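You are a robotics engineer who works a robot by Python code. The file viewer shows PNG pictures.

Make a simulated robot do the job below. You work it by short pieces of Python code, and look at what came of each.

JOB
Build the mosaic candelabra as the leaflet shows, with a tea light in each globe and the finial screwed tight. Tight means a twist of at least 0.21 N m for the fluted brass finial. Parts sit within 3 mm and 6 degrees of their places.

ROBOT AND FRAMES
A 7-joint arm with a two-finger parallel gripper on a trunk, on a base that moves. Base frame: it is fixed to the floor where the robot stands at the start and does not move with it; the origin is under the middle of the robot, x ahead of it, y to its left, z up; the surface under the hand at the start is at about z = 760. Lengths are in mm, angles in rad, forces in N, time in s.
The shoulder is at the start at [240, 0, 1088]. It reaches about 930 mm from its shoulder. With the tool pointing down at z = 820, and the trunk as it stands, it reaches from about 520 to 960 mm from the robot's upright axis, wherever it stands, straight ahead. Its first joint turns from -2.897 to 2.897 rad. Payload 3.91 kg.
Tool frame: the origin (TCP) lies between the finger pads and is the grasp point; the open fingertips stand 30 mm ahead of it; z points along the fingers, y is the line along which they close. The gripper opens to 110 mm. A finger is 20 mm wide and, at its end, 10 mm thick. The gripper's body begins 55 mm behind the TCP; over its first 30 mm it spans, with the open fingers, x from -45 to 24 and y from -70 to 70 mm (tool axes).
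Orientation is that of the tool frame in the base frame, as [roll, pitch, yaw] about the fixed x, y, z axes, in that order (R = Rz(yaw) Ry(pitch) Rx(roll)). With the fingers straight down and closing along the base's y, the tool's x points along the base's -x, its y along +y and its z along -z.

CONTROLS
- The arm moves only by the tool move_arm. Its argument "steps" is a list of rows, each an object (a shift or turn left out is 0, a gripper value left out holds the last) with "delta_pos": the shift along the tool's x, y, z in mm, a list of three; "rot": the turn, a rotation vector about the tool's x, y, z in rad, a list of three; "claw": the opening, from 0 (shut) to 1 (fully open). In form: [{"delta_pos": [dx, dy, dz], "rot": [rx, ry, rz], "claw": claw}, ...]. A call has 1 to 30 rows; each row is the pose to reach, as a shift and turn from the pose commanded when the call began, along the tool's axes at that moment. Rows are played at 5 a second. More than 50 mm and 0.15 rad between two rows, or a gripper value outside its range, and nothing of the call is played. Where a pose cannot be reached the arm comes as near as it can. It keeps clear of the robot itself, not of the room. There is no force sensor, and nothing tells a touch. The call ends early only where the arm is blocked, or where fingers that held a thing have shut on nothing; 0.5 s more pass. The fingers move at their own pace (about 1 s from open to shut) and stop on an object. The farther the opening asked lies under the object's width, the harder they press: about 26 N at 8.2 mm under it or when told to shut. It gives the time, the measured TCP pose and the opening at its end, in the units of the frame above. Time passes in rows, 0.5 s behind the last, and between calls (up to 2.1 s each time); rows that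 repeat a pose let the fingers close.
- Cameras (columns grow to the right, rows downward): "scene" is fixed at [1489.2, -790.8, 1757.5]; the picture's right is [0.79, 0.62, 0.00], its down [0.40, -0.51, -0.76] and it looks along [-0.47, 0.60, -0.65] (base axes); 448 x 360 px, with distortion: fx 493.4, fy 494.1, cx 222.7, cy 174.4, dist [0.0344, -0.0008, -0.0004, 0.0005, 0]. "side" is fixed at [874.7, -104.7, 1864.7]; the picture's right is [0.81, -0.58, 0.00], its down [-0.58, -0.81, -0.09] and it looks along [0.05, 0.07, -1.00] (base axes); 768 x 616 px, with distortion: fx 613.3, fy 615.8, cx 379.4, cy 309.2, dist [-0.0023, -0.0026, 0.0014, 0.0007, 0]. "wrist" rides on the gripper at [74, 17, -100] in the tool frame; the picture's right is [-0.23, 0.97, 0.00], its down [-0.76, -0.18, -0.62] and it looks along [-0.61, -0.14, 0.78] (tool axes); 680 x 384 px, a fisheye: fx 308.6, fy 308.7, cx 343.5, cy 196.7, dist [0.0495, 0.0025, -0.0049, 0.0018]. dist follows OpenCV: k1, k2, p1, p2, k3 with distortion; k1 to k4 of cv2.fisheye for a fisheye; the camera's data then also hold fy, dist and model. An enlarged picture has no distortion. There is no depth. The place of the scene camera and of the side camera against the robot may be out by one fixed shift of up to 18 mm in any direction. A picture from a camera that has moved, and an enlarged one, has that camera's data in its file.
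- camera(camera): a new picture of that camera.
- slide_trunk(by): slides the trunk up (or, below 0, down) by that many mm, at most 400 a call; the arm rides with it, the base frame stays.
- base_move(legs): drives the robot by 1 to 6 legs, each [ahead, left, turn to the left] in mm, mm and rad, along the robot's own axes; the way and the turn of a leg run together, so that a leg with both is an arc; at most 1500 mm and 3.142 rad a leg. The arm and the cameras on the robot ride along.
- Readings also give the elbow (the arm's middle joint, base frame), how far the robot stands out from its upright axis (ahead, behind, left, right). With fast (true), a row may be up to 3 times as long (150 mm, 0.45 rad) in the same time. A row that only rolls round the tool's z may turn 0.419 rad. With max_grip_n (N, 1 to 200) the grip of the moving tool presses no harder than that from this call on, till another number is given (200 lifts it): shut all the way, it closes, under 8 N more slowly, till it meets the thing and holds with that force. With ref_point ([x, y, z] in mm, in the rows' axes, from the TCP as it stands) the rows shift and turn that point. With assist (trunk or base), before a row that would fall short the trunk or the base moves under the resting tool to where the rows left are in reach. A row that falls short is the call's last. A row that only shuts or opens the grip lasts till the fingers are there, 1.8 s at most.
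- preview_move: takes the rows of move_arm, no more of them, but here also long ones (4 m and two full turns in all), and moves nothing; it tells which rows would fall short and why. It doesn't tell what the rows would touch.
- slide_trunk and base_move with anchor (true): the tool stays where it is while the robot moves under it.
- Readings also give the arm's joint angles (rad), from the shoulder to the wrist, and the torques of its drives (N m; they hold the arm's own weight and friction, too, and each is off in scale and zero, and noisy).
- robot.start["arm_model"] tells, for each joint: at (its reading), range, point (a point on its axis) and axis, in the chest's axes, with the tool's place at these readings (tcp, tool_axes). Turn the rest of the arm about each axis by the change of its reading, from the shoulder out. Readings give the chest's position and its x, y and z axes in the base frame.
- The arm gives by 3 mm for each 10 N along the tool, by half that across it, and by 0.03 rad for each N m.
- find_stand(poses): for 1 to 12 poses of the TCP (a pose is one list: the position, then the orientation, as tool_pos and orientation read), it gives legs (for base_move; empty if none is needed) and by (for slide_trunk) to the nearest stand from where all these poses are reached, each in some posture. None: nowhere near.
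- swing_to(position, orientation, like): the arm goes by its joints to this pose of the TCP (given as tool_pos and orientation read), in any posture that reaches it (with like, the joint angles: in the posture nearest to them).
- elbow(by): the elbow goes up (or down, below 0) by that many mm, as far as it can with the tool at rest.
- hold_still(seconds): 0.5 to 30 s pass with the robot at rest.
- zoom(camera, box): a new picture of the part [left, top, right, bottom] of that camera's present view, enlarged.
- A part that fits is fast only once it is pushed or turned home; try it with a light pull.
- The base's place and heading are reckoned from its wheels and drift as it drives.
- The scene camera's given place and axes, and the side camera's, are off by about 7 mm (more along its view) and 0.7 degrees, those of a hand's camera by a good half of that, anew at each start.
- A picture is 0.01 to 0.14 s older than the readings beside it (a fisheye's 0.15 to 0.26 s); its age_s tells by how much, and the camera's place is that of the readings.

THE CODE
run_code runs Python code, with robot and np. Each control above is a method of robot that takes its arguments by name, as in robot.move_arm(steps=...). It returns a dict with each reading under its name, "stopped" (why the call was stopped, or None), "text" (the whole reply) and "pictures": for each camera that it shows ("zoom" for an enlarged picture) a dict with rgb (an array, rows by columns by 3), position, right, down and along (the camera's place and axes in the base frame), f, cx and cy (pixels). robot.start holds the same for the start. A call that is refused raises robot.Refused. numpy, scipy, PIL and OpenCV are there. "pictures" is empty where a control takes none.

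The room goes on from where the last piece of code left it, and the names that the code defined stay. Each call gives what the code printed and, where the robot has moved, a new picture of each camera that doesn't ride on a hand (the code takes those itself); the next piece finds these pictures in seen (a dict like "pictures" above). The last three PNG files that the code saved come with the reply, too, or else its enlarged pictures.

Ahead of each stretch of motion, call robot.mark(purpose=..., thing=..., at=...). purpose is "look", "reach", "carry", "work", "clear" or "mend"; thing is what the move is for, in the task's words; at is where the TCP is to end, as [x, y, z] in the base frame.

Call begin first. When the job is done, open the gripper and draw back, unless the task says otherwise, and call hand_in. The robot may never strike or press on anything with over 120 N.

Request:
begin()

```text
The code runs in /workdir/runs/start0.
t: 0.0
tool_pos: [524.5, 303.7, 1068.3]
orientation: [-3.141, 0.002, -3.139]
grip_width: 110.2
joint angles: [-1.84, 1.778, 1.206, 1.974, -1.915, -1.812, -0.216]
joint torques: [1.07, 14.67, -7.66, -1.89, 0.02, 0.12, 0.12]
elbow: [176.9, 345.1, 1177.0]
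trunk travel left (down, up): [-603.0, 79.0]
robot x, y, heading: [0.8, -0.7, 0.0]
stands out: [570.0, 340.0, 412.0, 340.0]
chest position: [139.4, -1.0, 1088.6]
chest axes: [[1.0, 0.0, 0.0], [0.0, 1.0, 0.0], [0.0, 0.0, 1.0]]
at 0 s; pictures: scene, side
```

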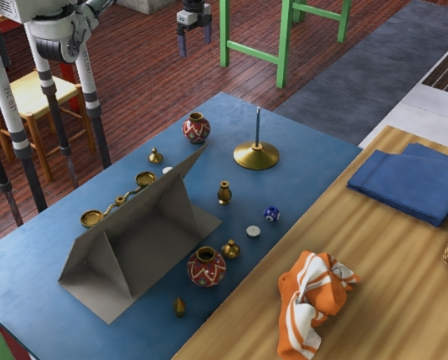

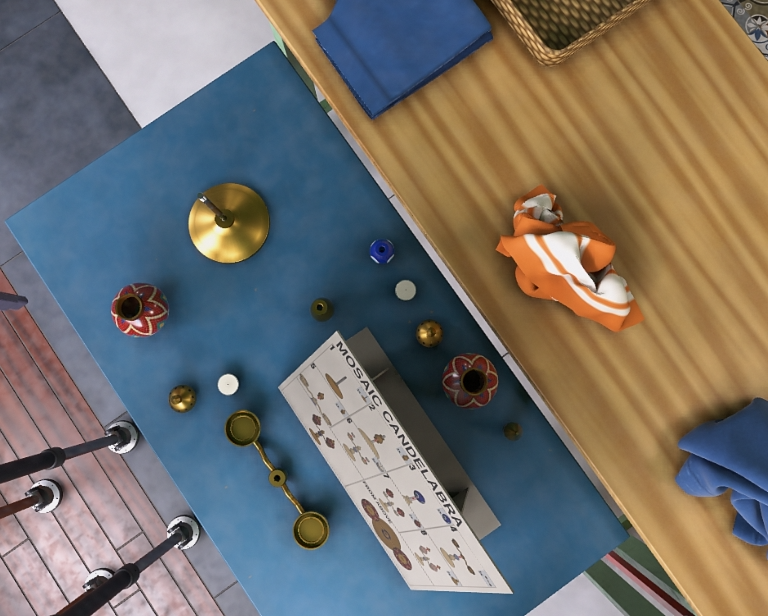

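```python
from PIL import Image
import cv2
print({k:v for k,v in robot.start.items() if k not in('pictures','text')})
def save(p,name):
    Image.fromarray(p['rgb']).save(name)
r=robot.zoom(camera='side',box=[270,320,530,600]); p=r['pictures']['zoom']; print(p['rgb'].shape,{k:v for k,v in p.items() if k!='rgb'}); save(p,'z1.png')
r=robot.camera(camera='wrist'); p=r['pictures']['wrist']; save(p,'w0.png'); print({k:v for k,v in p.items() if k!='rgb'})
```

```text
{'stopped': None, 't': 0.0, 'tool_pos': [524.5, 303.7, 1068.3], 'orientation': [-3.141, 0.002, -3.139], 'grip_width': 110.2, 'joint angles': [-1.84, 1.778, 1.206, 1.974, -1.915, -1.812, -0.216], 'joint torques': [1.07, 14.67, -7.66, -1.89, 0.02, 0.12, 0.12], 'elbow': [176.9, 345.1, 1177.0], 'trunk travel left (down, up)': [-603.0, 79.0], 'robot x, y, heading': [0.8, -0.7, 0.0], 'stands out': [570.0, 340.0, 412.0, 340.0], 'chest position': [139.4, -1.0, 1088.6], 'chest axes': [[1.0, 0.0, 0.0], [0.0, 1.0, 0.0], [0.0, 0.0, 1.0]], 'arm_model': {'at': [-1.8401, 1.77919, 1.20672, 1.97449, -1.9141, -1.81113, -0.2159], 'range': [[-2.86234, 2.86234], [-1.15192, 2.16421], [-2.56563, 2.56563], [0.03491, 2.56563], [-2.86234, 2.86234], [-2.00713, 2.00713], [-3.00197, 3.00197]], 'point': [[100.0, 0.0, 100.0], [100.0, 0.0, 0.0], [71.9, 101.9, 22.3], [38.8, 345.8, 86.8], [152.4, 355.0, 125.8], [384.6, 304.3, 184.4], [384.7, 304.3, 114.4]], 'axis': [[0.0, 0.0, -1.0], [0.964, 0.2661, 0.0], [-0.2603, 0.9431, 0.2068], [0.2918, 0.2811, -0.9143], [0.9486, -0.2072, 0.2391], [-0.2133, -0.977, -0.0002], [0.0011, 0.0, -1.0]], 'slides': [False, False, False, False, False, False, False], 'tcp': [384.8, 304.3, -20.6], 'tool_axes': [[-1.0, -0.0009, -0.0011], [-0.0009, 1.0, 0.0], [0.0011, 0.0, -1.0]]}}
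(614, 768, 3) {'position': array([ 874.7, -104.7, 1864.7]), 'right': array([ 0.8139, -0.5809,  0.    ]), 'down': array([-0.5786, -0.8107, -0.0891]), 'along': array([ 0.0517,  0.0725, -0.996 ]), 'f': 1352.4, 'cx': 338.5, 'cy': -23.7, 'age_s': 0.122}
{'position': array([ 452.5,  322.3, 1167.2]), 'right': array([0.2258, 0.9741, 0.    ]), 'down': array([ 0.7609, -0.1765,  0.6244]), 'along': array([ 0.6083, -0.141 , -0.7811]), 'f': 308.6, 'cx': 343.5, 'cy': 196.7, 'fy': 308.7, 'dist': array([ 0.0495,  0.0025, -0.0049,  0.0018]), 'model': 'fisheye', 'age_s': 0.254}
at 0 s; pictures: z1.png, w0.png
```

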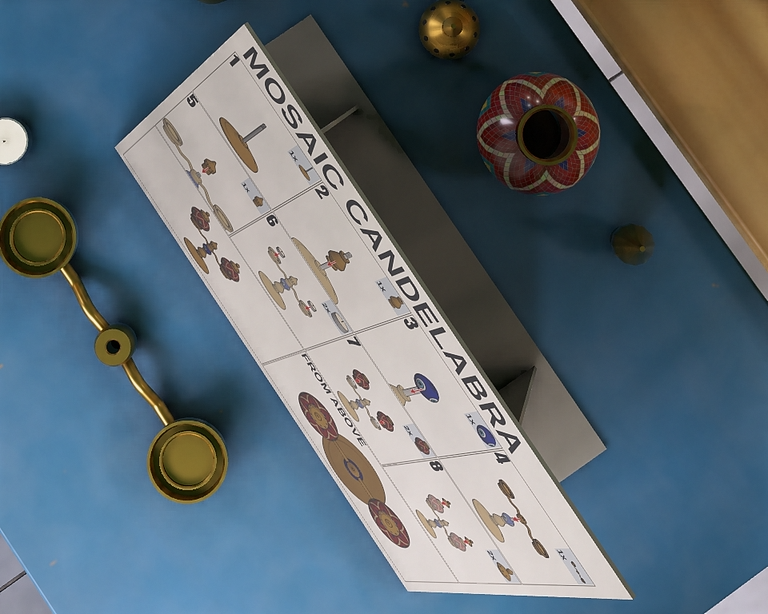

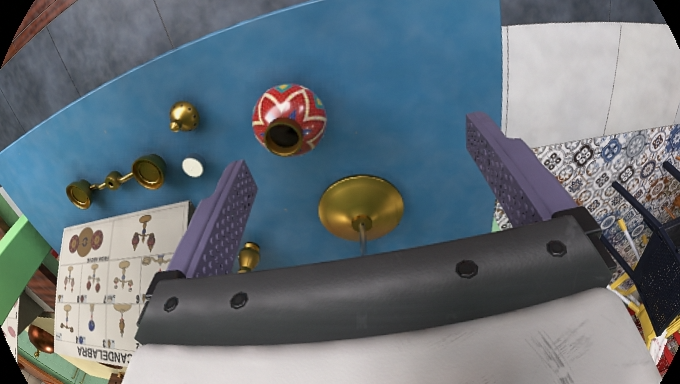

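```python
r=robot.zoom(camera='wrist',box=[45,195,200,375]); p=r['pictures']['zoom']; print(p['rgb'].shape,{k:v for k,v in p.items() if k!='rgb'}); 
Image.fromarray(p['rgb'][::-1,::-1]).resize((p['rgb'].shape[1]*2,p['rgb'].shape[0]*2),Image.LANCZOS).save('z1.png')
def ray(p,u,v):
    if p.get('model')=='fisheye':
        K=np.array([[p['f'],0,p['cx']],[0,p['fy'],p['cy']],[0,0,1]])
        xy=cv2.fisheye.undistortPoints(np.array([[[u,v]]],float),K,np.array(p['dist'],float))[0,0]
    elif 'dist' in p:
        K=np.array([[p['f'],0,p['cx']],[0,p['fy'],p['cy']],[0,0,1]])
        xy=cv2.undistortPoints(np.array([[[u,v]]],float),K,np.array(p['dist'],float))[0,0]
    else:
        xy=((u-p['cx'])/p['f'],(v-p['cy'])/p['f'])
    d=np.array(p['along'])+xy[0]*np.array(p['right'])+xy[1]*np.array(p['down'])
    return np.array(p['position'],float),d/np.linalg.norm(d)
def onz(p,u,v,z):
    o,d=ray(p,u,v); return o+d*(z-o[2])/d[2]
def proj(p,P):
    P=np.atleast_2d(np.array(P,float))-p['position']
    M=np.array([p['right'],p['down'],p['along']])
    c=P@M.T
    if p.get('model')=='fisheye':
        K=np.array([[p['f'],0,p['cx']],[0,p['fy'],p['cy']],[0,0,1]])
        return cv2.fisheye.projectPoints(c[None],np.zeros(3),np.zeros(3),K,np.array(p['dist'],float))[0].reshape(-1,2)
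    elif 'dist' in p:
        K=np.array([[p['f'],0,p['cx']],[0,p['fy'],p['cy']],[0,0,1]])
        return cv2.projectPoints(c,np.zeros(3),np.zeros(3),K,np.array(p['dist'],float))[0].reshape(-1,2)
    return np.c_[c[:,0]/c[:,2]*p['f']+p['cx'],c[:,1]/c[:,2]*p['f']+p['cy']]
def tri(*rays):
    A=np.zeros((3,3));b=np.zeros(3)
    for o,d in rays:
        M=np.eye(3)-np.outer(d,d);A+=M;b+=M@o
    X=np.linalg.solve(A,b)
    return X,[np.linalg.norm((np.eye(3)-np.outer(d,d))@(X-o)) for o,d in rays]
S=robot.start['pictures']
print({k:{a:b for a,b in v.items() if a!='rgb'} for k,v in S.items()})
print(tri(ray(S['side'],336,331),ray(S['scene'],207,143)))
print(tri(ray(S['side'],513,594),ray(S['scene'],75,238)))
print(tri(ray(S['side'],411,589),ray(S['scene'],58,281)))
print(tri(ray(S['side'],202,197),ray(S['scene'],258.5,107)))
```

```text
(680, 680, 3) {'position': array([ 452.5,  322.3, 1167.2]), 'right': array([0.2258, 0.9741, 0.    ]), 'down': array([ 0.7609, -0.1765,  0.6244]), 'along': array([ 0.6083, -0.141 , -0.7811]), 'f': 639.5, 'cx': 996.7, 'cy': 44.6, 'age_s': 0.254}
{'scene': {'position': array([1489.2, -790.8, 1757.5]), 'right': array([0.7866, 0.6174, 0.    ]), 'down': array([ 0.4033, -0.5138, -0.7572]), 'along': array([-0.4675,  0.5956, -0.6532]), 'f': 493.4, 'cx': 222.7, 'cy': 174.4, 'fy': 494.1, 'dist': array([ 0.0344, -0.0008, -0.0004,  0.0005,  0.    ]), 'model': 'radial', 'age_s': 0.126}, 'wrist': {'position': array([ 452.5,  322.3, 1167.2]), 'right': array([0.2258, 0.9741, 0.    ]), 'down': array([ 0.7609, -0.1765,  0.6244]), 'along': array([ 0.6083, -0.141 , -0.7811]), 'f': 308.6, 'cx': 343.5, 'cy': 196.7, 'fy': 308.7, 'dist': array([ 0.0495,  0.0025, -0.0049,  0.0018]), 'model': 'fisheye', 'age_s': 0.254}, 'side': {'position': array([ 874.7, -104.7, 1864.7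]), 'right': array([ 0.8139, -0.5809,  0.    ]), 'down': array([-0.5786, -0.8107, -0.0891]), 'along': array([ 0.0517,  0.0725, -0.996 ]), 'f': 613.3, 'cx': 379.4, 'cy': 309.2, 'fy': 615.8, 'dist': array([-0.0023, -0.0026,  0.0014,  0.0007,  0.    ]), 'model': 'radial', 'age_s': 0.122}}
(array([ 849.52660053,  -34.1689044 , 1007.64624825]), [np.float64(3.4354905832847797), np.float64(3.4354905832846634)])
(array([ 845.36663796, -451.94994601, 1018.01377138]), [np.float64(2.936061626872618), np.float64(2.936061626872754)])
(array([ 697.01347743, -449.30413135,  756.22897944]), [np.float64(4.2065137864454085), np.float64(4.206513786445561)])
(array([800.71608886, 260.56131075, 943.68011155]), [np.float64(0.34370533725613), np.float64(0.34370533725614144)])
at 0 s; pictures: z1.png
```

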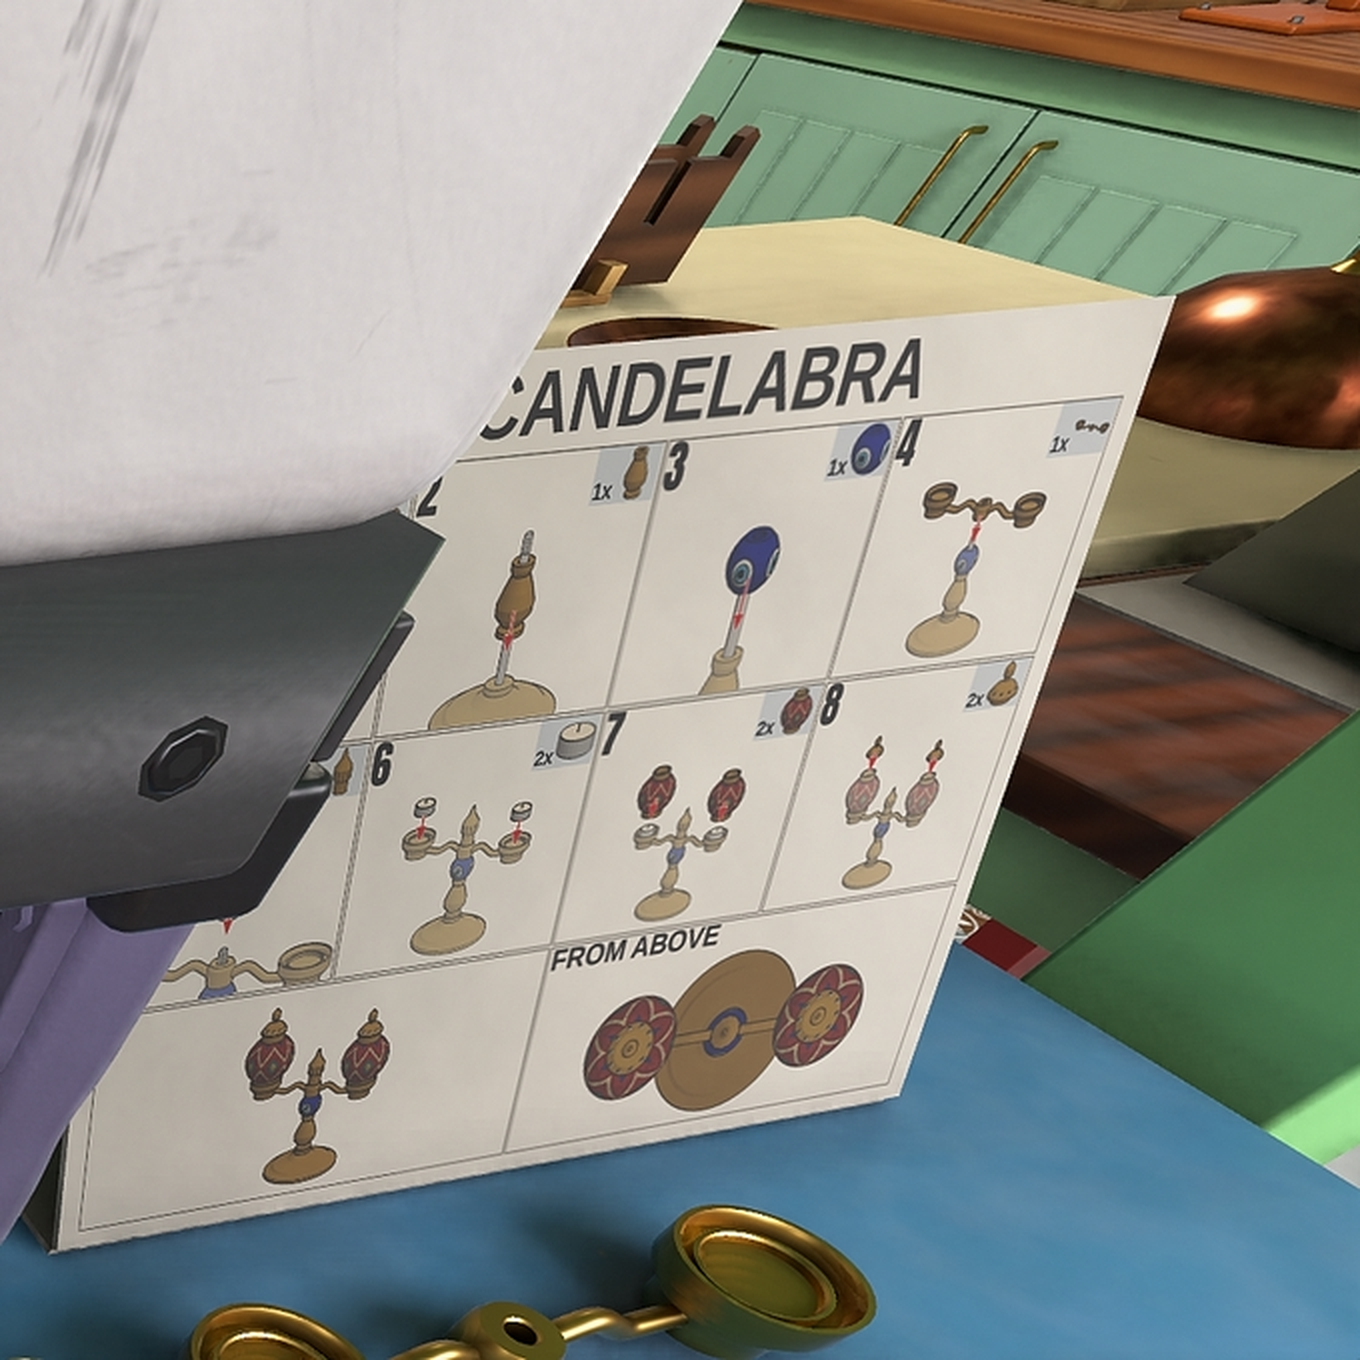

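```python
def Z(cam,box):
    return robot.zoom(camera=cam,box=[int(b) for b in box])['pictures']['zoom']
TL=onz(S['side'],336.5,331,1013);TR=onz(S['side'],513,594,1013);BL=onz(S['side'],278,387,760);BR=onz(S['side'],411,589,760)
print(TL,TR,BL,BR)
def rect(ps,W=1600,H=1150):
    u,v=np.meshgrid(np.linspace(0,1,W),np.linspace(0,1,H))
    P=((1-u)*(1-v))[...,None]*TL+(u*(1-v))[...,None]*TR+((1-u)*v)[...,None]*BL+(u*v)[...,None]*BR
    out=np.zeros((H,W,3),np.uint8)
    for p in ps:
        q=proj(p,P.reshape(-1,3)).reshape(H,W,2).astype(np.float32)
        im=cv2.remap(p['rgb'],q[...,0],q[...,1],cv2.INTER_CUBIC)
        h,w=p['rgb'].shape[:2]
        m=(q[...,0]>1)&(q[...,0]<w-2)&(q[...,1]>1)&(q[...,1]<h-2)
        out[m]=im[m]
    return out
ps=[Z('side',[x,y,x+128,y+102]) for x,y in [(270,325),(300,400),(380,400),(330,480),(400,500)]]
Image.fromarray(rect(ps)).save('leaf.png')
ps=[Z('wrist',[x,y,x+70,y+70]) for x,y in [(50,270),(95,270),(110,200),(50,215)]]
a=[p['rgb'][::-1,::-1] for p in ps]
print([x.shape for x in a])
Image.fromarray(np.vstack([np.hstack([a[1],a[0]]),np.hstack([a[2],a[3]])])).save('leaf2.png')
```

```text
[ 852.78042768  -32.7184597  1013.        ] [ 843.1162767  -456.31128577 1013.        ] [703.6597374  -32.11027312 760.        ] [ 694.51843977 -451.28699581  760.        ]
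[(680, 680, 3), (680, 680, 3), (680, 680, 3), (680, 680, 3)]
at 0 s; pictures: leaf.png, leaf2.png
```

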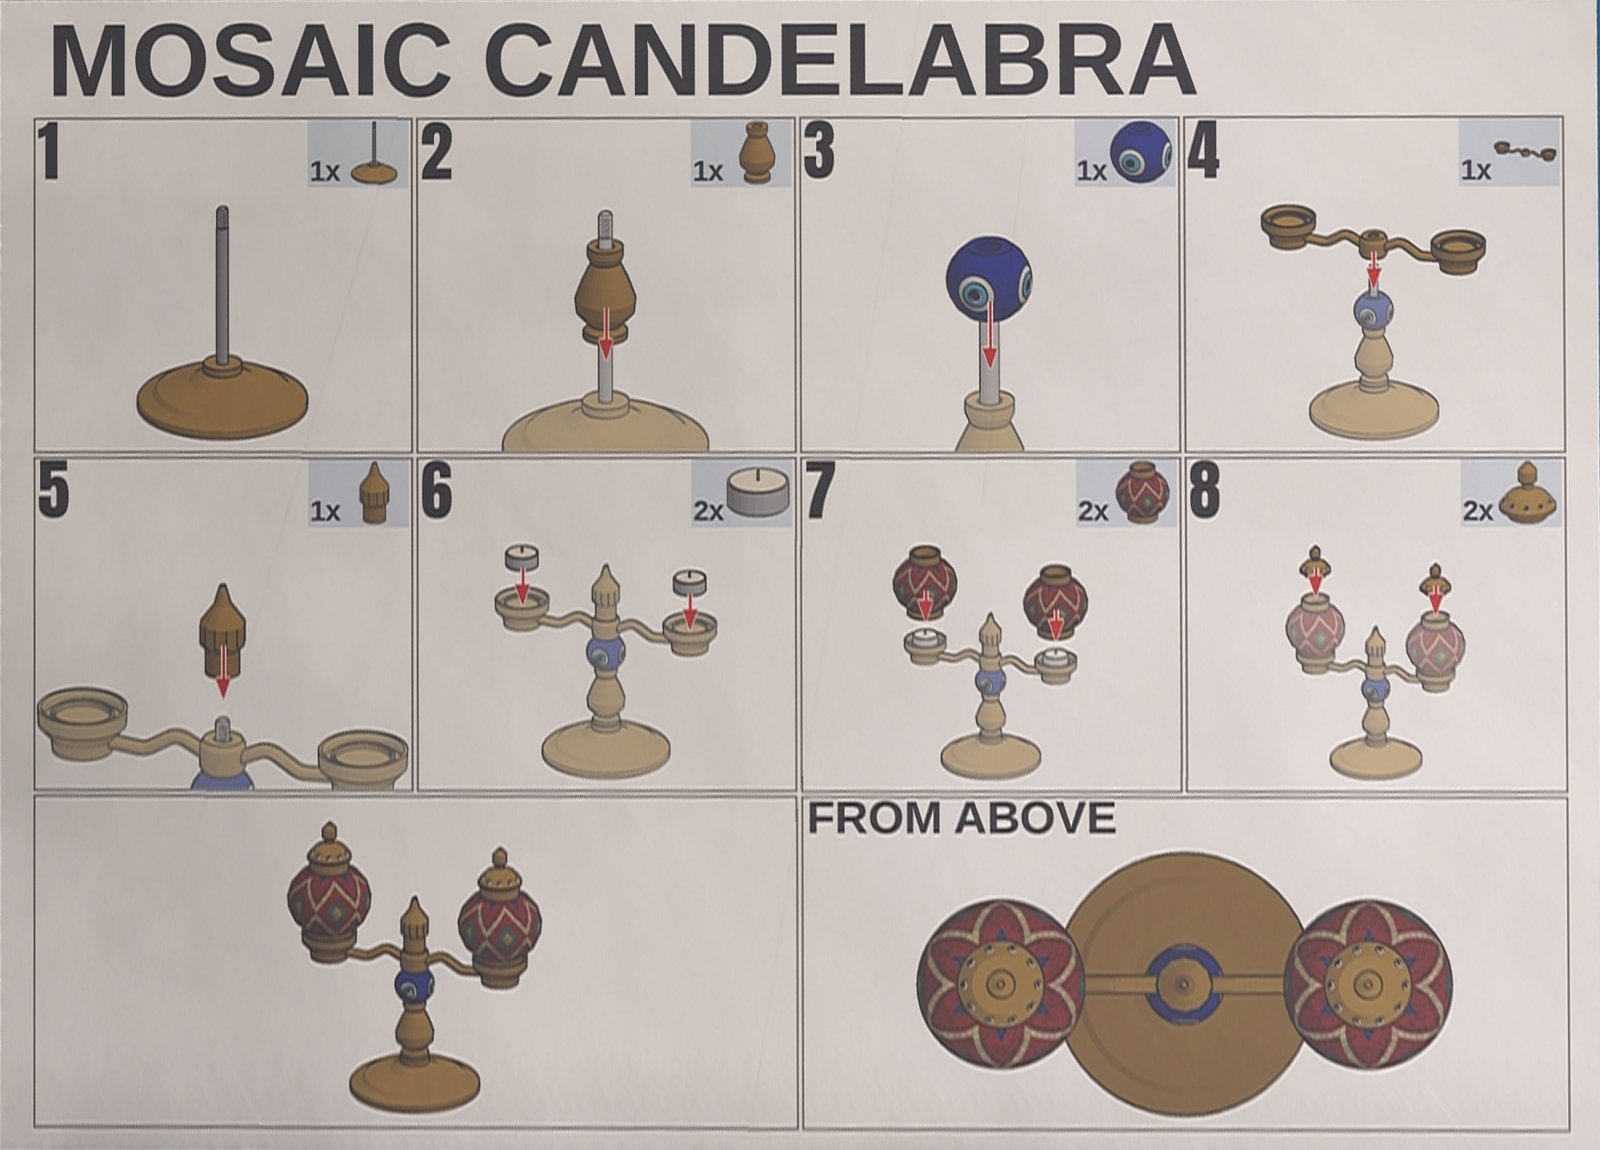

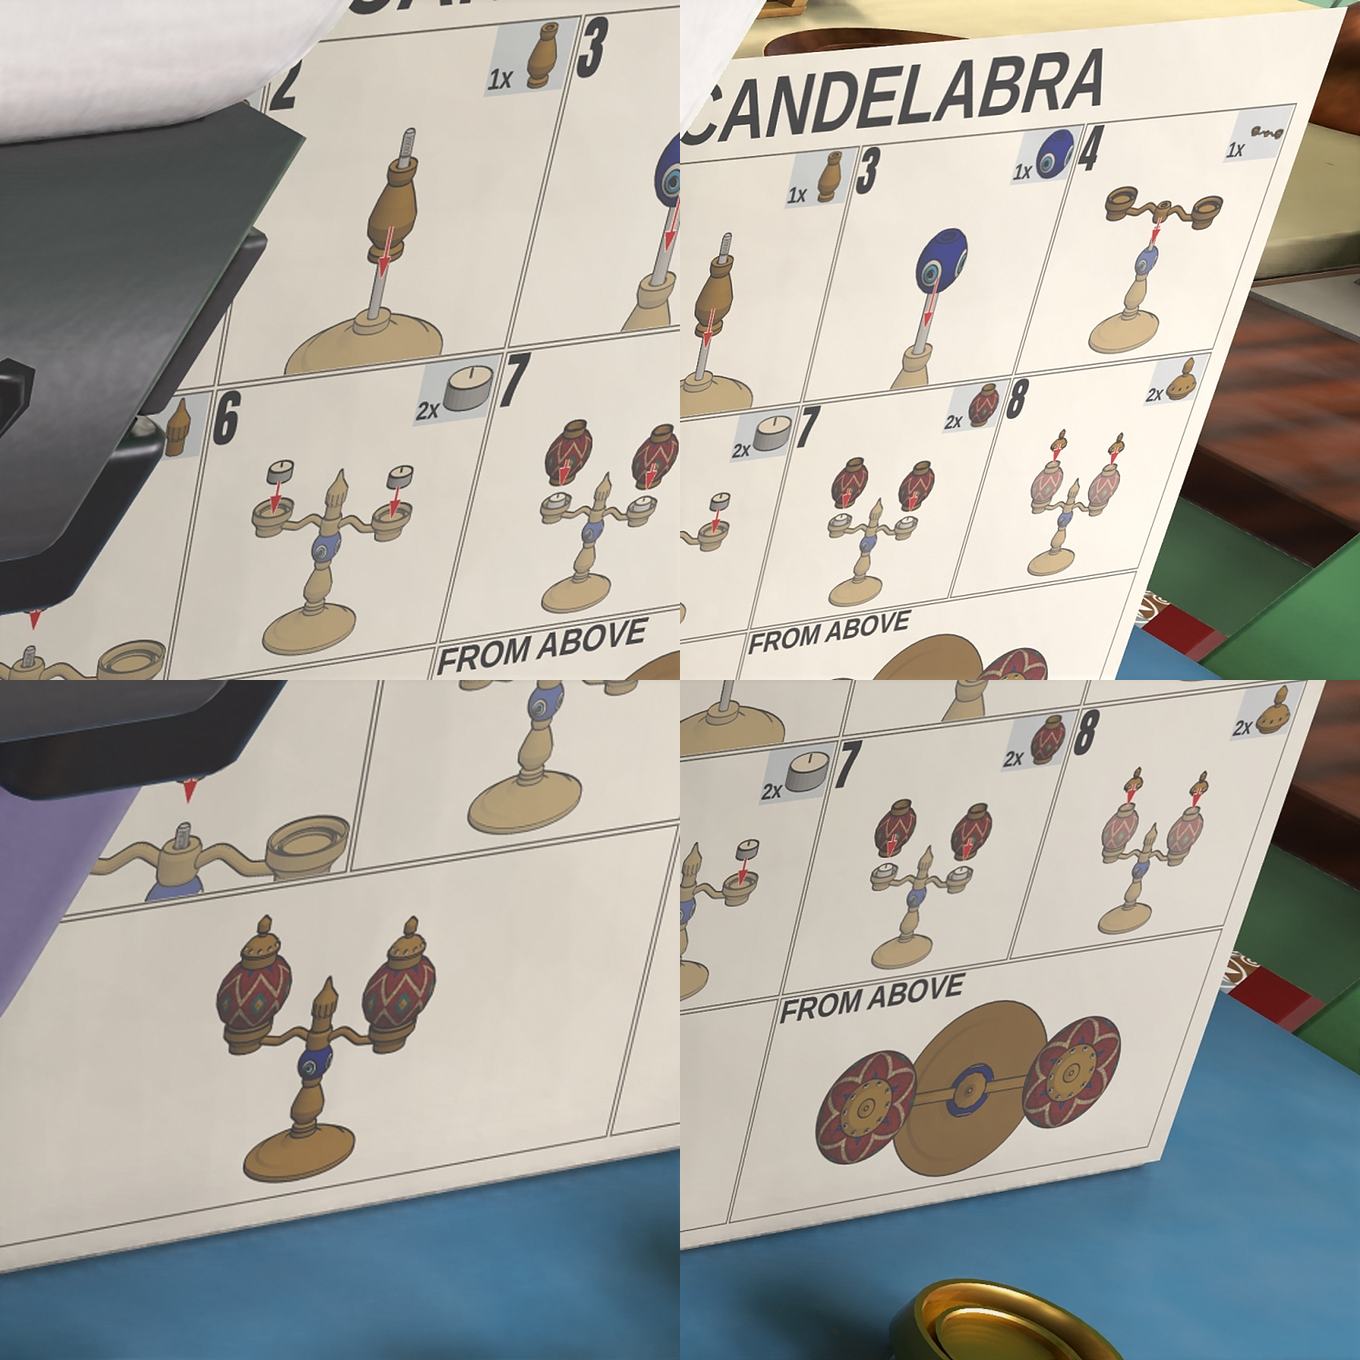

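```python
from PIL import ImageDraw
side_px=dict(base=(222,215),bal=(321,308),bead=(382,251),arm=(277,478),fin=(512,431),t1=(228,384),t2=(405,290),g1=(139,309),g2=(470,380),c1=(182,398),c2=(429,333))
for k,v in side_px.items():
    P=onz(S['side'],*v,780); print(k,P.round(1),proj(S['scene'],P).round(0),proj(S['wrist'],P).round(0))
def ZC(cam,P,w):
    p=S[cam] if cam!='wrist' else robot.camera(camera='wrist')['pictures']['wrist']
    H,W=p['rgb'].shape[:2]
    u,v=proj(p,P)[0]
    h=w*H/W if cam!='wrist' else w
    l=min(max(u-w/2,0),W-w);t=min(max(v-h/2,0),H-h)
    return Z(cam,[round(l),round(t),round(l+w),round(t+h)])
def grid(p,scale=1,step=50):
    im=Image.fromarray(p['rgb']).resize((int(p['rgb'].shape[1]*scale),int(p['rgb'].shape[0]*scale)),Image.LANCZOS)
    return im
def hcat(ims):
    W=sum(i.width for i in ims);H=max(i.height for i in ims)
    o=Image.new('RGB',(W,H));x=0
    for i in ims:o.paste(i,(x,0));x+=i.width
    return o
def vcat(ims):
    H=sum(i.height for i in ims);W=max(i.width for i in ims)
    o=Image.new('RGB',(W,H));x=0
    for i in ims:o.paste(i,(0,x));x+=i.height
    return o
A={}
A['sc_base']=ZC('scene',[800,260,840],90)
A['sc_bal']=Z('scene',[210,178,290,242])
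A['sc_g2']=Z('scene',[168,232,248,296])
A['sc_fin']=Z('scene',[148,270,223,330])
A['sc_g1']=Z('scene',[140,105,220,169])
A['sc_arm']=Z('scene',[78,160,178,240])
vcat([hcat([grid(A[k],2) for k in ks]) for ks in [('sc_base','sc_bal'),('sc_g2','sc_fin')]]).save('a.png')
hcat([grid(A[k],2) for k in ('sc_g1','sc_arm')]).save('b.png')
print(A['sc_base']['rgb'].shape)
```

```text
base [798.8 277.4 780. ] [[259. 147.]] [[364. 214.]]
bal [847.8  36.3 780. ] [[225. 194.]] [[247. 253.]]
bead [995.4  56.4 780. ] [[271. 212.]] [[283. 293.]]
arm [ 616.7 -160.6  780. ] [[119. 197.]] [[108. 179.]]
fin [ 995.9 -332.8  780. ] [[177. 307.]] [[155. 302.]]
t1 [638.2  21.9 780. ] [[168. 168.]] [[187. 167.]]
t2 [988.  -24.4 780. ] [[252. 228.]] [[250. 294.]]
g1 [583.5 223.  780. ] [[197. 131.]] [[293. 103.]]
g2 [ 988.3 -219.4  780. ] [[206. 274.]] [[185. 299.]]
c1 [558.8  48.8 780. ] [[156. 154.]] [[178. 120.]]
c2 [ 978. -111.  780.] [[229. 246.]] [[217. 295.]]
(358, 448, 3)
at 0 s; pictures: a.png, b.png
```

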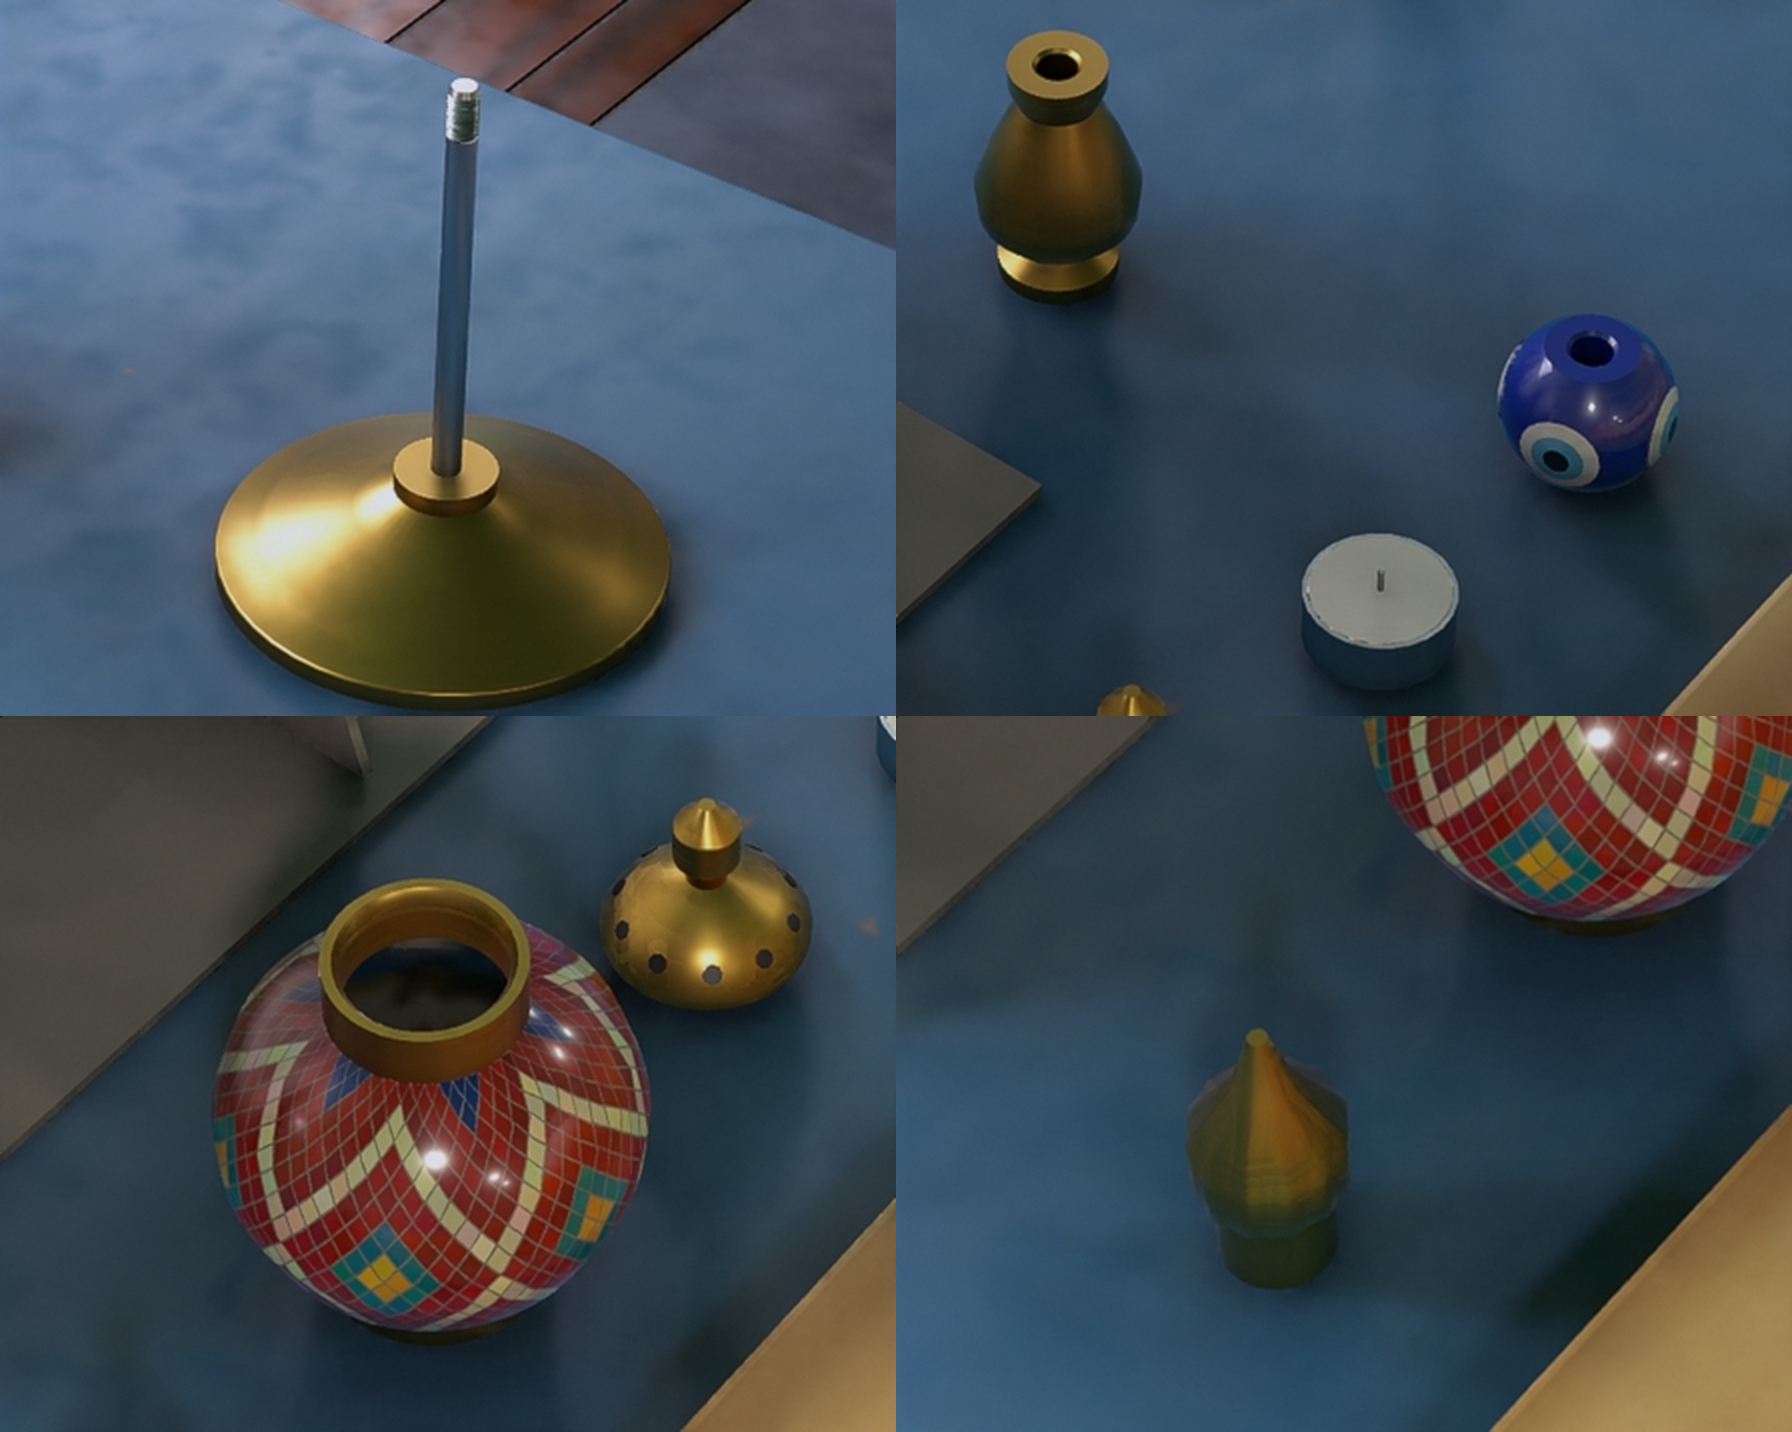

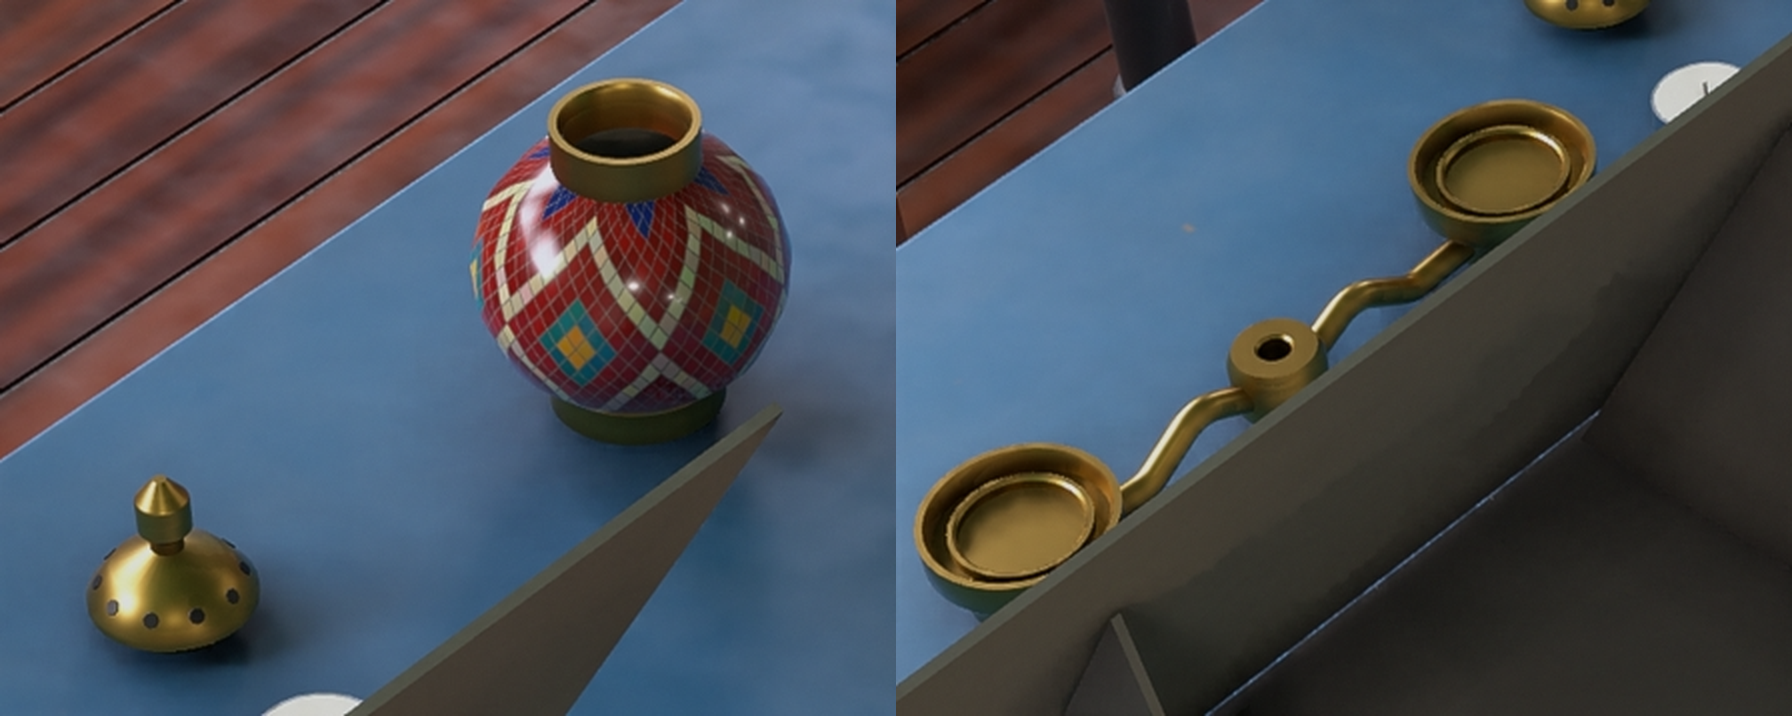

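```python
A['sd_base']=Z('side',[160,170,288,272])
A['sd_bal']=Z('side',[298,228,426,330])
A['sd_g2']=Z('side',[385,315,545,443])
A['sd_g1']=Z('side',[85,275,260,415])
A['sd_arm']=Z('side',[190,405,375,553])
vcat([hcat([grid(A[k]) for k in ks]) for ks in [('sd_base','sd_bal'),('sd_g2','sd_g1')]]).save('a.png')
A['w_base']=Z('wrist',[305,160,415,270])
A['w_g1']=Z('wrist',[235,65,345,175])
A['w_c1']=Z('wrist',[120,90,230,200])
A['w_arm']=Z('wrist',[60,125,170,235])
vcat([hcat([grid(A[k]) for k in ks]) for ks in [('w_base','w_g1'),('w_c1','w_arm')]]).save('b.png')
grid(A['sd_arm']).save('c.png')
```

```text
at 0 s; pictures: a.png, b.png, c.png
```

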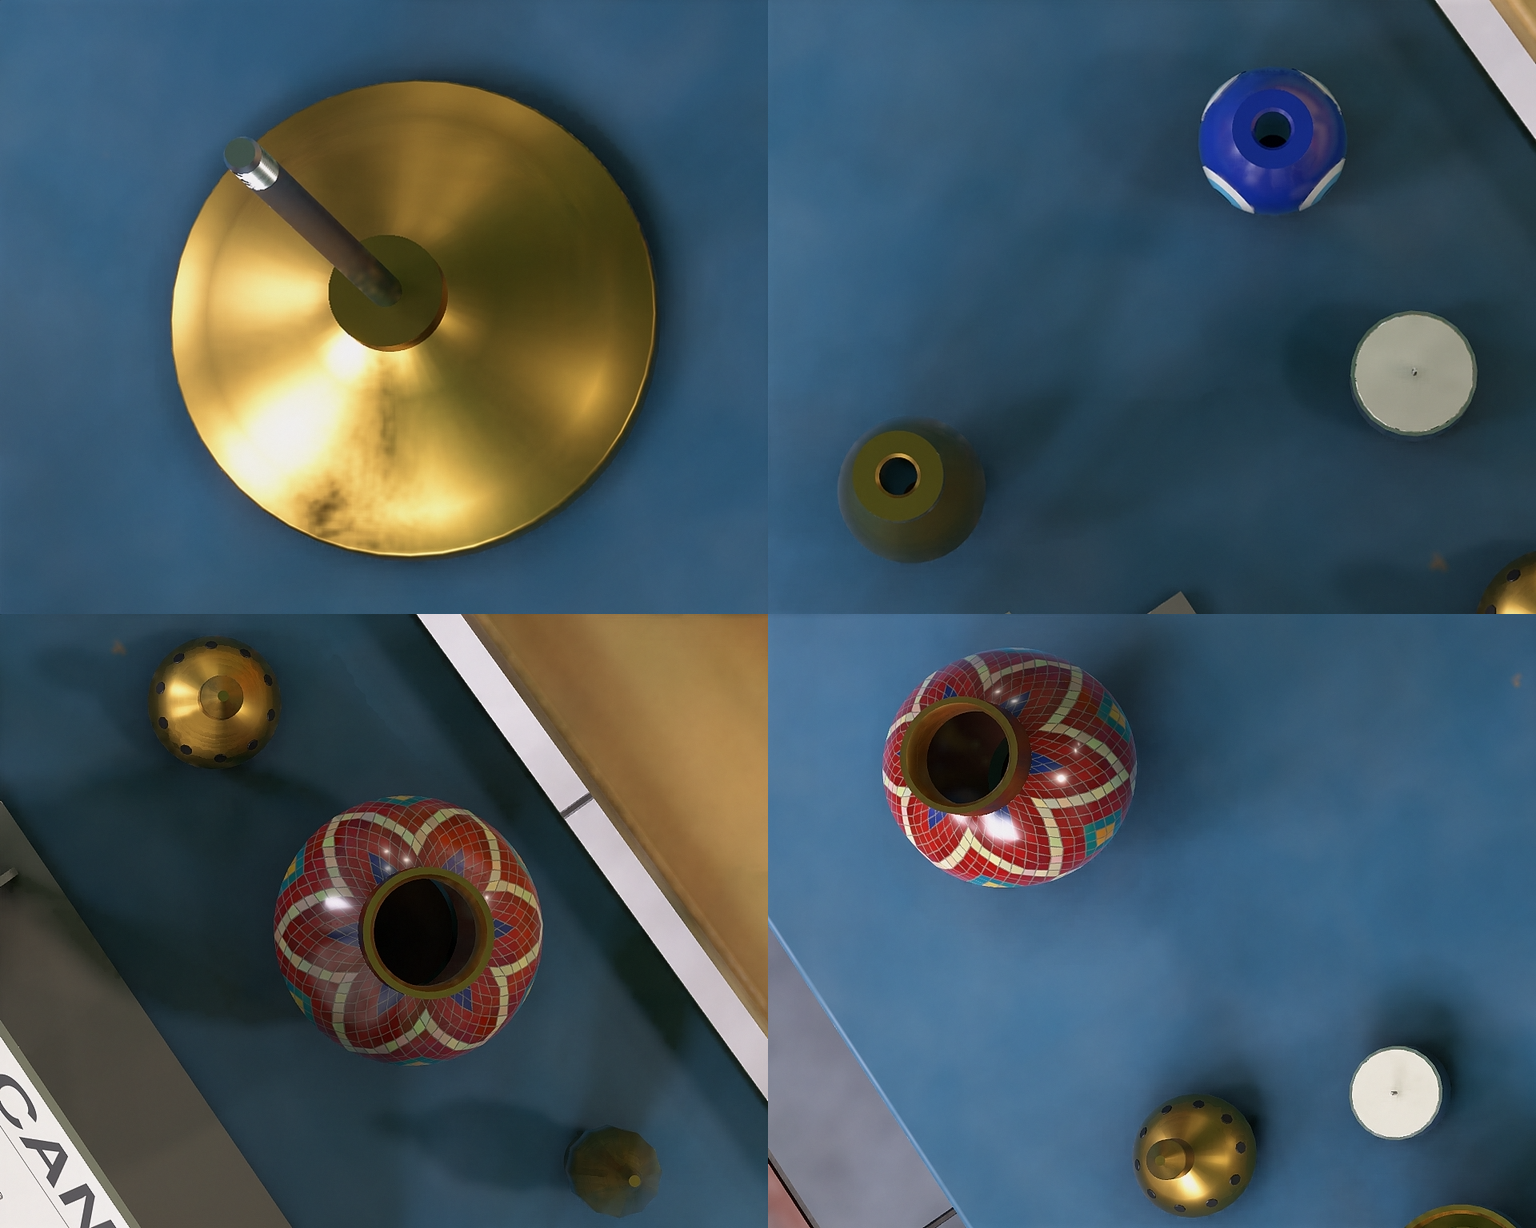

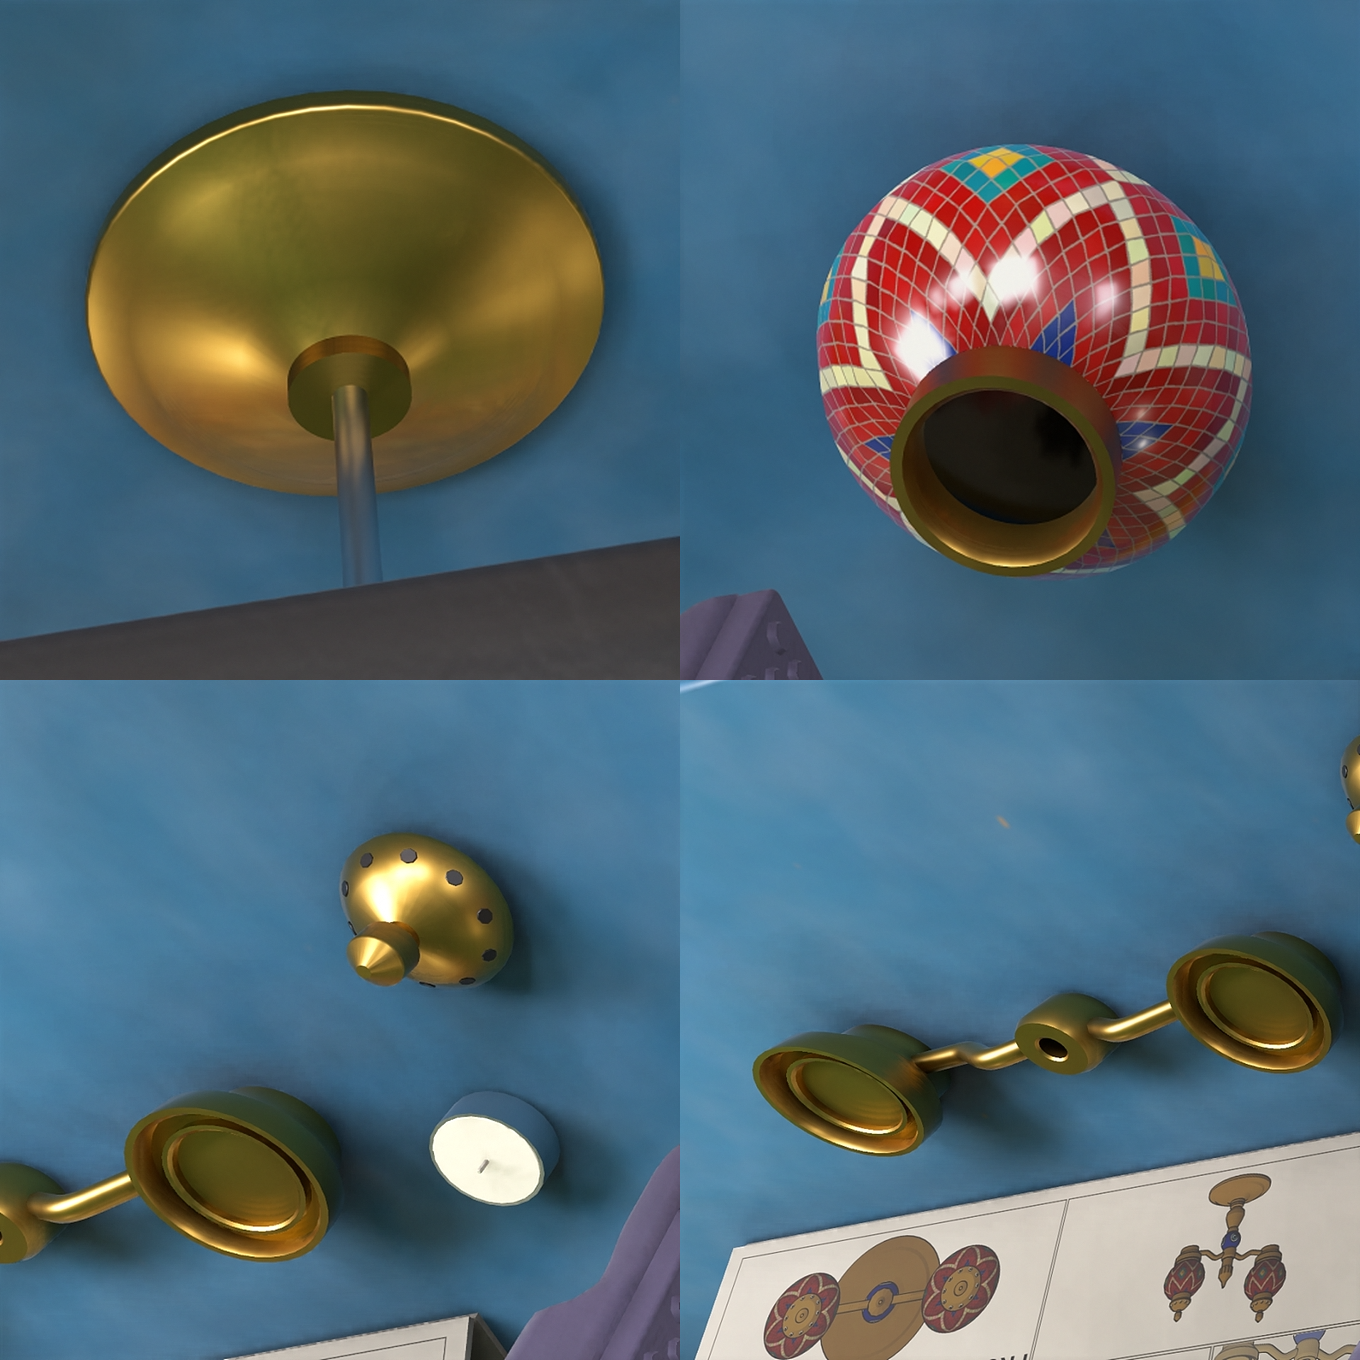

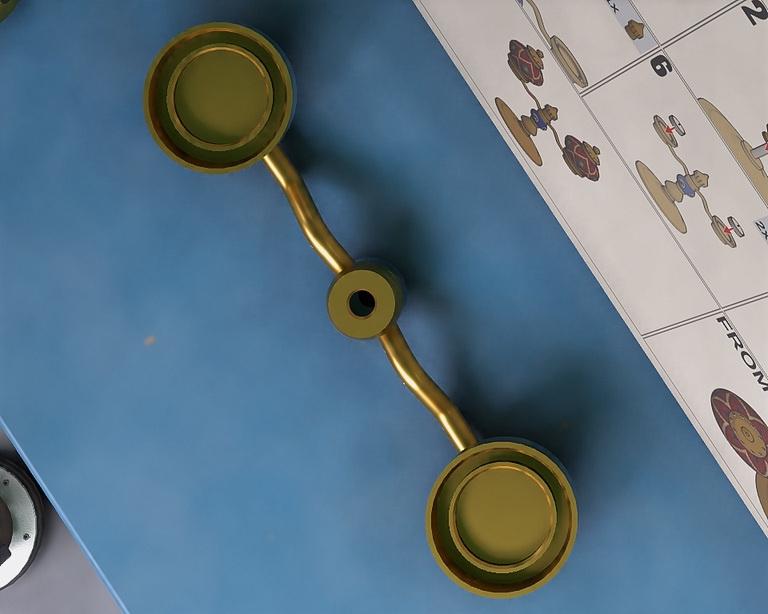

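```python
from scipy.spatial.transform import Rotation as Rot
from scipy.optimize import least_squares
OBS=[]  # name, cam, picture, u, v, epoch
def ob(name,cam,p,u,v,ep=0,s=1,off=(0,0)):
    OBS.append((name,cam,{k:x for k,x in p.items() if k!='rgb'},(u-off[0]+.5)/s-.5,(v-off[1]+.5)/s-.5,ep))
for n,k,u,v,off in [('rod','sc_base',464.5,86,(0,0)),('collar','sc_base',446,467,(0,0)),('bal','sc_bal',1057.5,64,(896,0)),('bead','sc_bal',1591,348,(896,0)),('t2','sc_bal',1380.5,590,(896,0)),('g2','sc_g2',425,960,(0,716)),('c2','sc_g2',705,803,(0,716)),('fin','sc_fin',1257,1037,(896,716)),('g1','sc_g1',624,122,(0,0)),('c1','sc_g1',160,479,(0,0)),('hub','sc_arm',1274,346,(896,0)),('cupL','sc_arm',1502,160,(896,0)),('cupR','sc_arm',1019,517,(896,0))]:
    ob(n,'scene',A[k],u,v,0,2,off)
for n,k,u,v,off in [('rod','sd_base',241.5,154,(0,0)),('collar','sd_base',386,290,(0,0)),('bal','sd_bal',898,475,(768,0)),('bead','sd_bal',1272.5,128,(768,0)),('t2','sd_bal',1413.5,373,(768,0)),('c2','sd_g2',223,695,(0,614)),('g2','sd_g2',429,933,(0,614)),('fin','sd_g2',634.5,1181,(0,614)),('g1','sd_g1',959,755,(768,614)),('c1','sd_g1',1163,1159,(768,614)),('t1','sd_g1',1396,1092,(768,614)),('hub','sd_arm',361,304,(0,0)),('cupL','sd_arm',218,98,(0,0)),('cupR','sd_arm',501.5,521,(0,0))]:
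    ob(n,'side',A[k],u,v,0,1,off)
for n,k,u,v,off in [('collar','w_base',350,396,(0,0)),('g1','w_g1',1003,476,(680,0)),('c1','w_c1',363,970,(0,680)),('t1','w_c1',486.5,1160,(0,680)),('cupL','w_c1',227,1184,(0,680)),('hub','w_arm',1052,1048,(680,680)),('cupR','w_arm',838,1101,(680,680))]:
    ob(n,'wrist',A[k],u,v,0,1,off)
for n in dict.fromkeys(o[0] for o in OBS):
    X,e=tri(*[ray(o[2],o[3],o[4]) for o in OBS if o[0]==n and o[1]!='wrist' or (o[0]==n=='t1')])
    w=[ray(o[2],o[3],o[4]) for o in OBS if o[0]==n and o[1]=='wrist']
    print(n,X.round(1),np.round(e,1),[(o+d*(X[2]-o[2])/d[2]).round(1) for o,d in w])
grid(Z('scene',[0,0,230,185]),2.5).save('a.png')
A['w_fl']=Z('wrist',[140,145,290,295]);A['w_fr']=Z('wrist',[445,95,595,245])
hcat([grid(A['w_fl']),grid(A['w_fr'])]).save('b.png')
```

```text
rod [798.9 265.8 938.4] [1.2 1.2] []
collar [799.6 265.1 794. ] [0.5 0.5] [array([809.7, 272. , 794. ])]
bal [848.   33.6 821.9] [0.2 0.2] []
bead [996.4  57.6 792.8] [0.4 0.4] []
t2 [990.6 -23.6 770.5] [1.1 1.1] []
g2 [ 986.2 -216.8  852.6] [1.5 1.5] []
c2 [ 981.1 -110.8  804.9] [0.9 0.9] []
fin [ 997.8 -331.3  819.5] [2.2 2.2] []
g1 [588.6 215.1 847.9] [1. 1.] [array([601.2, 215. , 847.9])]
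c1 [552.8  51.1 798.9] [0.1 0.1] [array([564.2,  45.6, 798.9])]
hub [ 615.7 -160.1  772.2] [1.6 1.6] [array([ 631.2, -170.5,  772.2])]
cupL [616.4 -55.4 779.9] [0.9 0.9] [array([630. , -62.7, 779.9])]
cupR [ 615.3 -265.6  778.7] [2.6 2.6] [array([ 631.5, -281.6,  778.7])]
t1 [640.5  24.7 775.9] [4. 4.] [array([643.4,  27.5, 775.9])]
at 0 s; pictures: a.png, b.png
```

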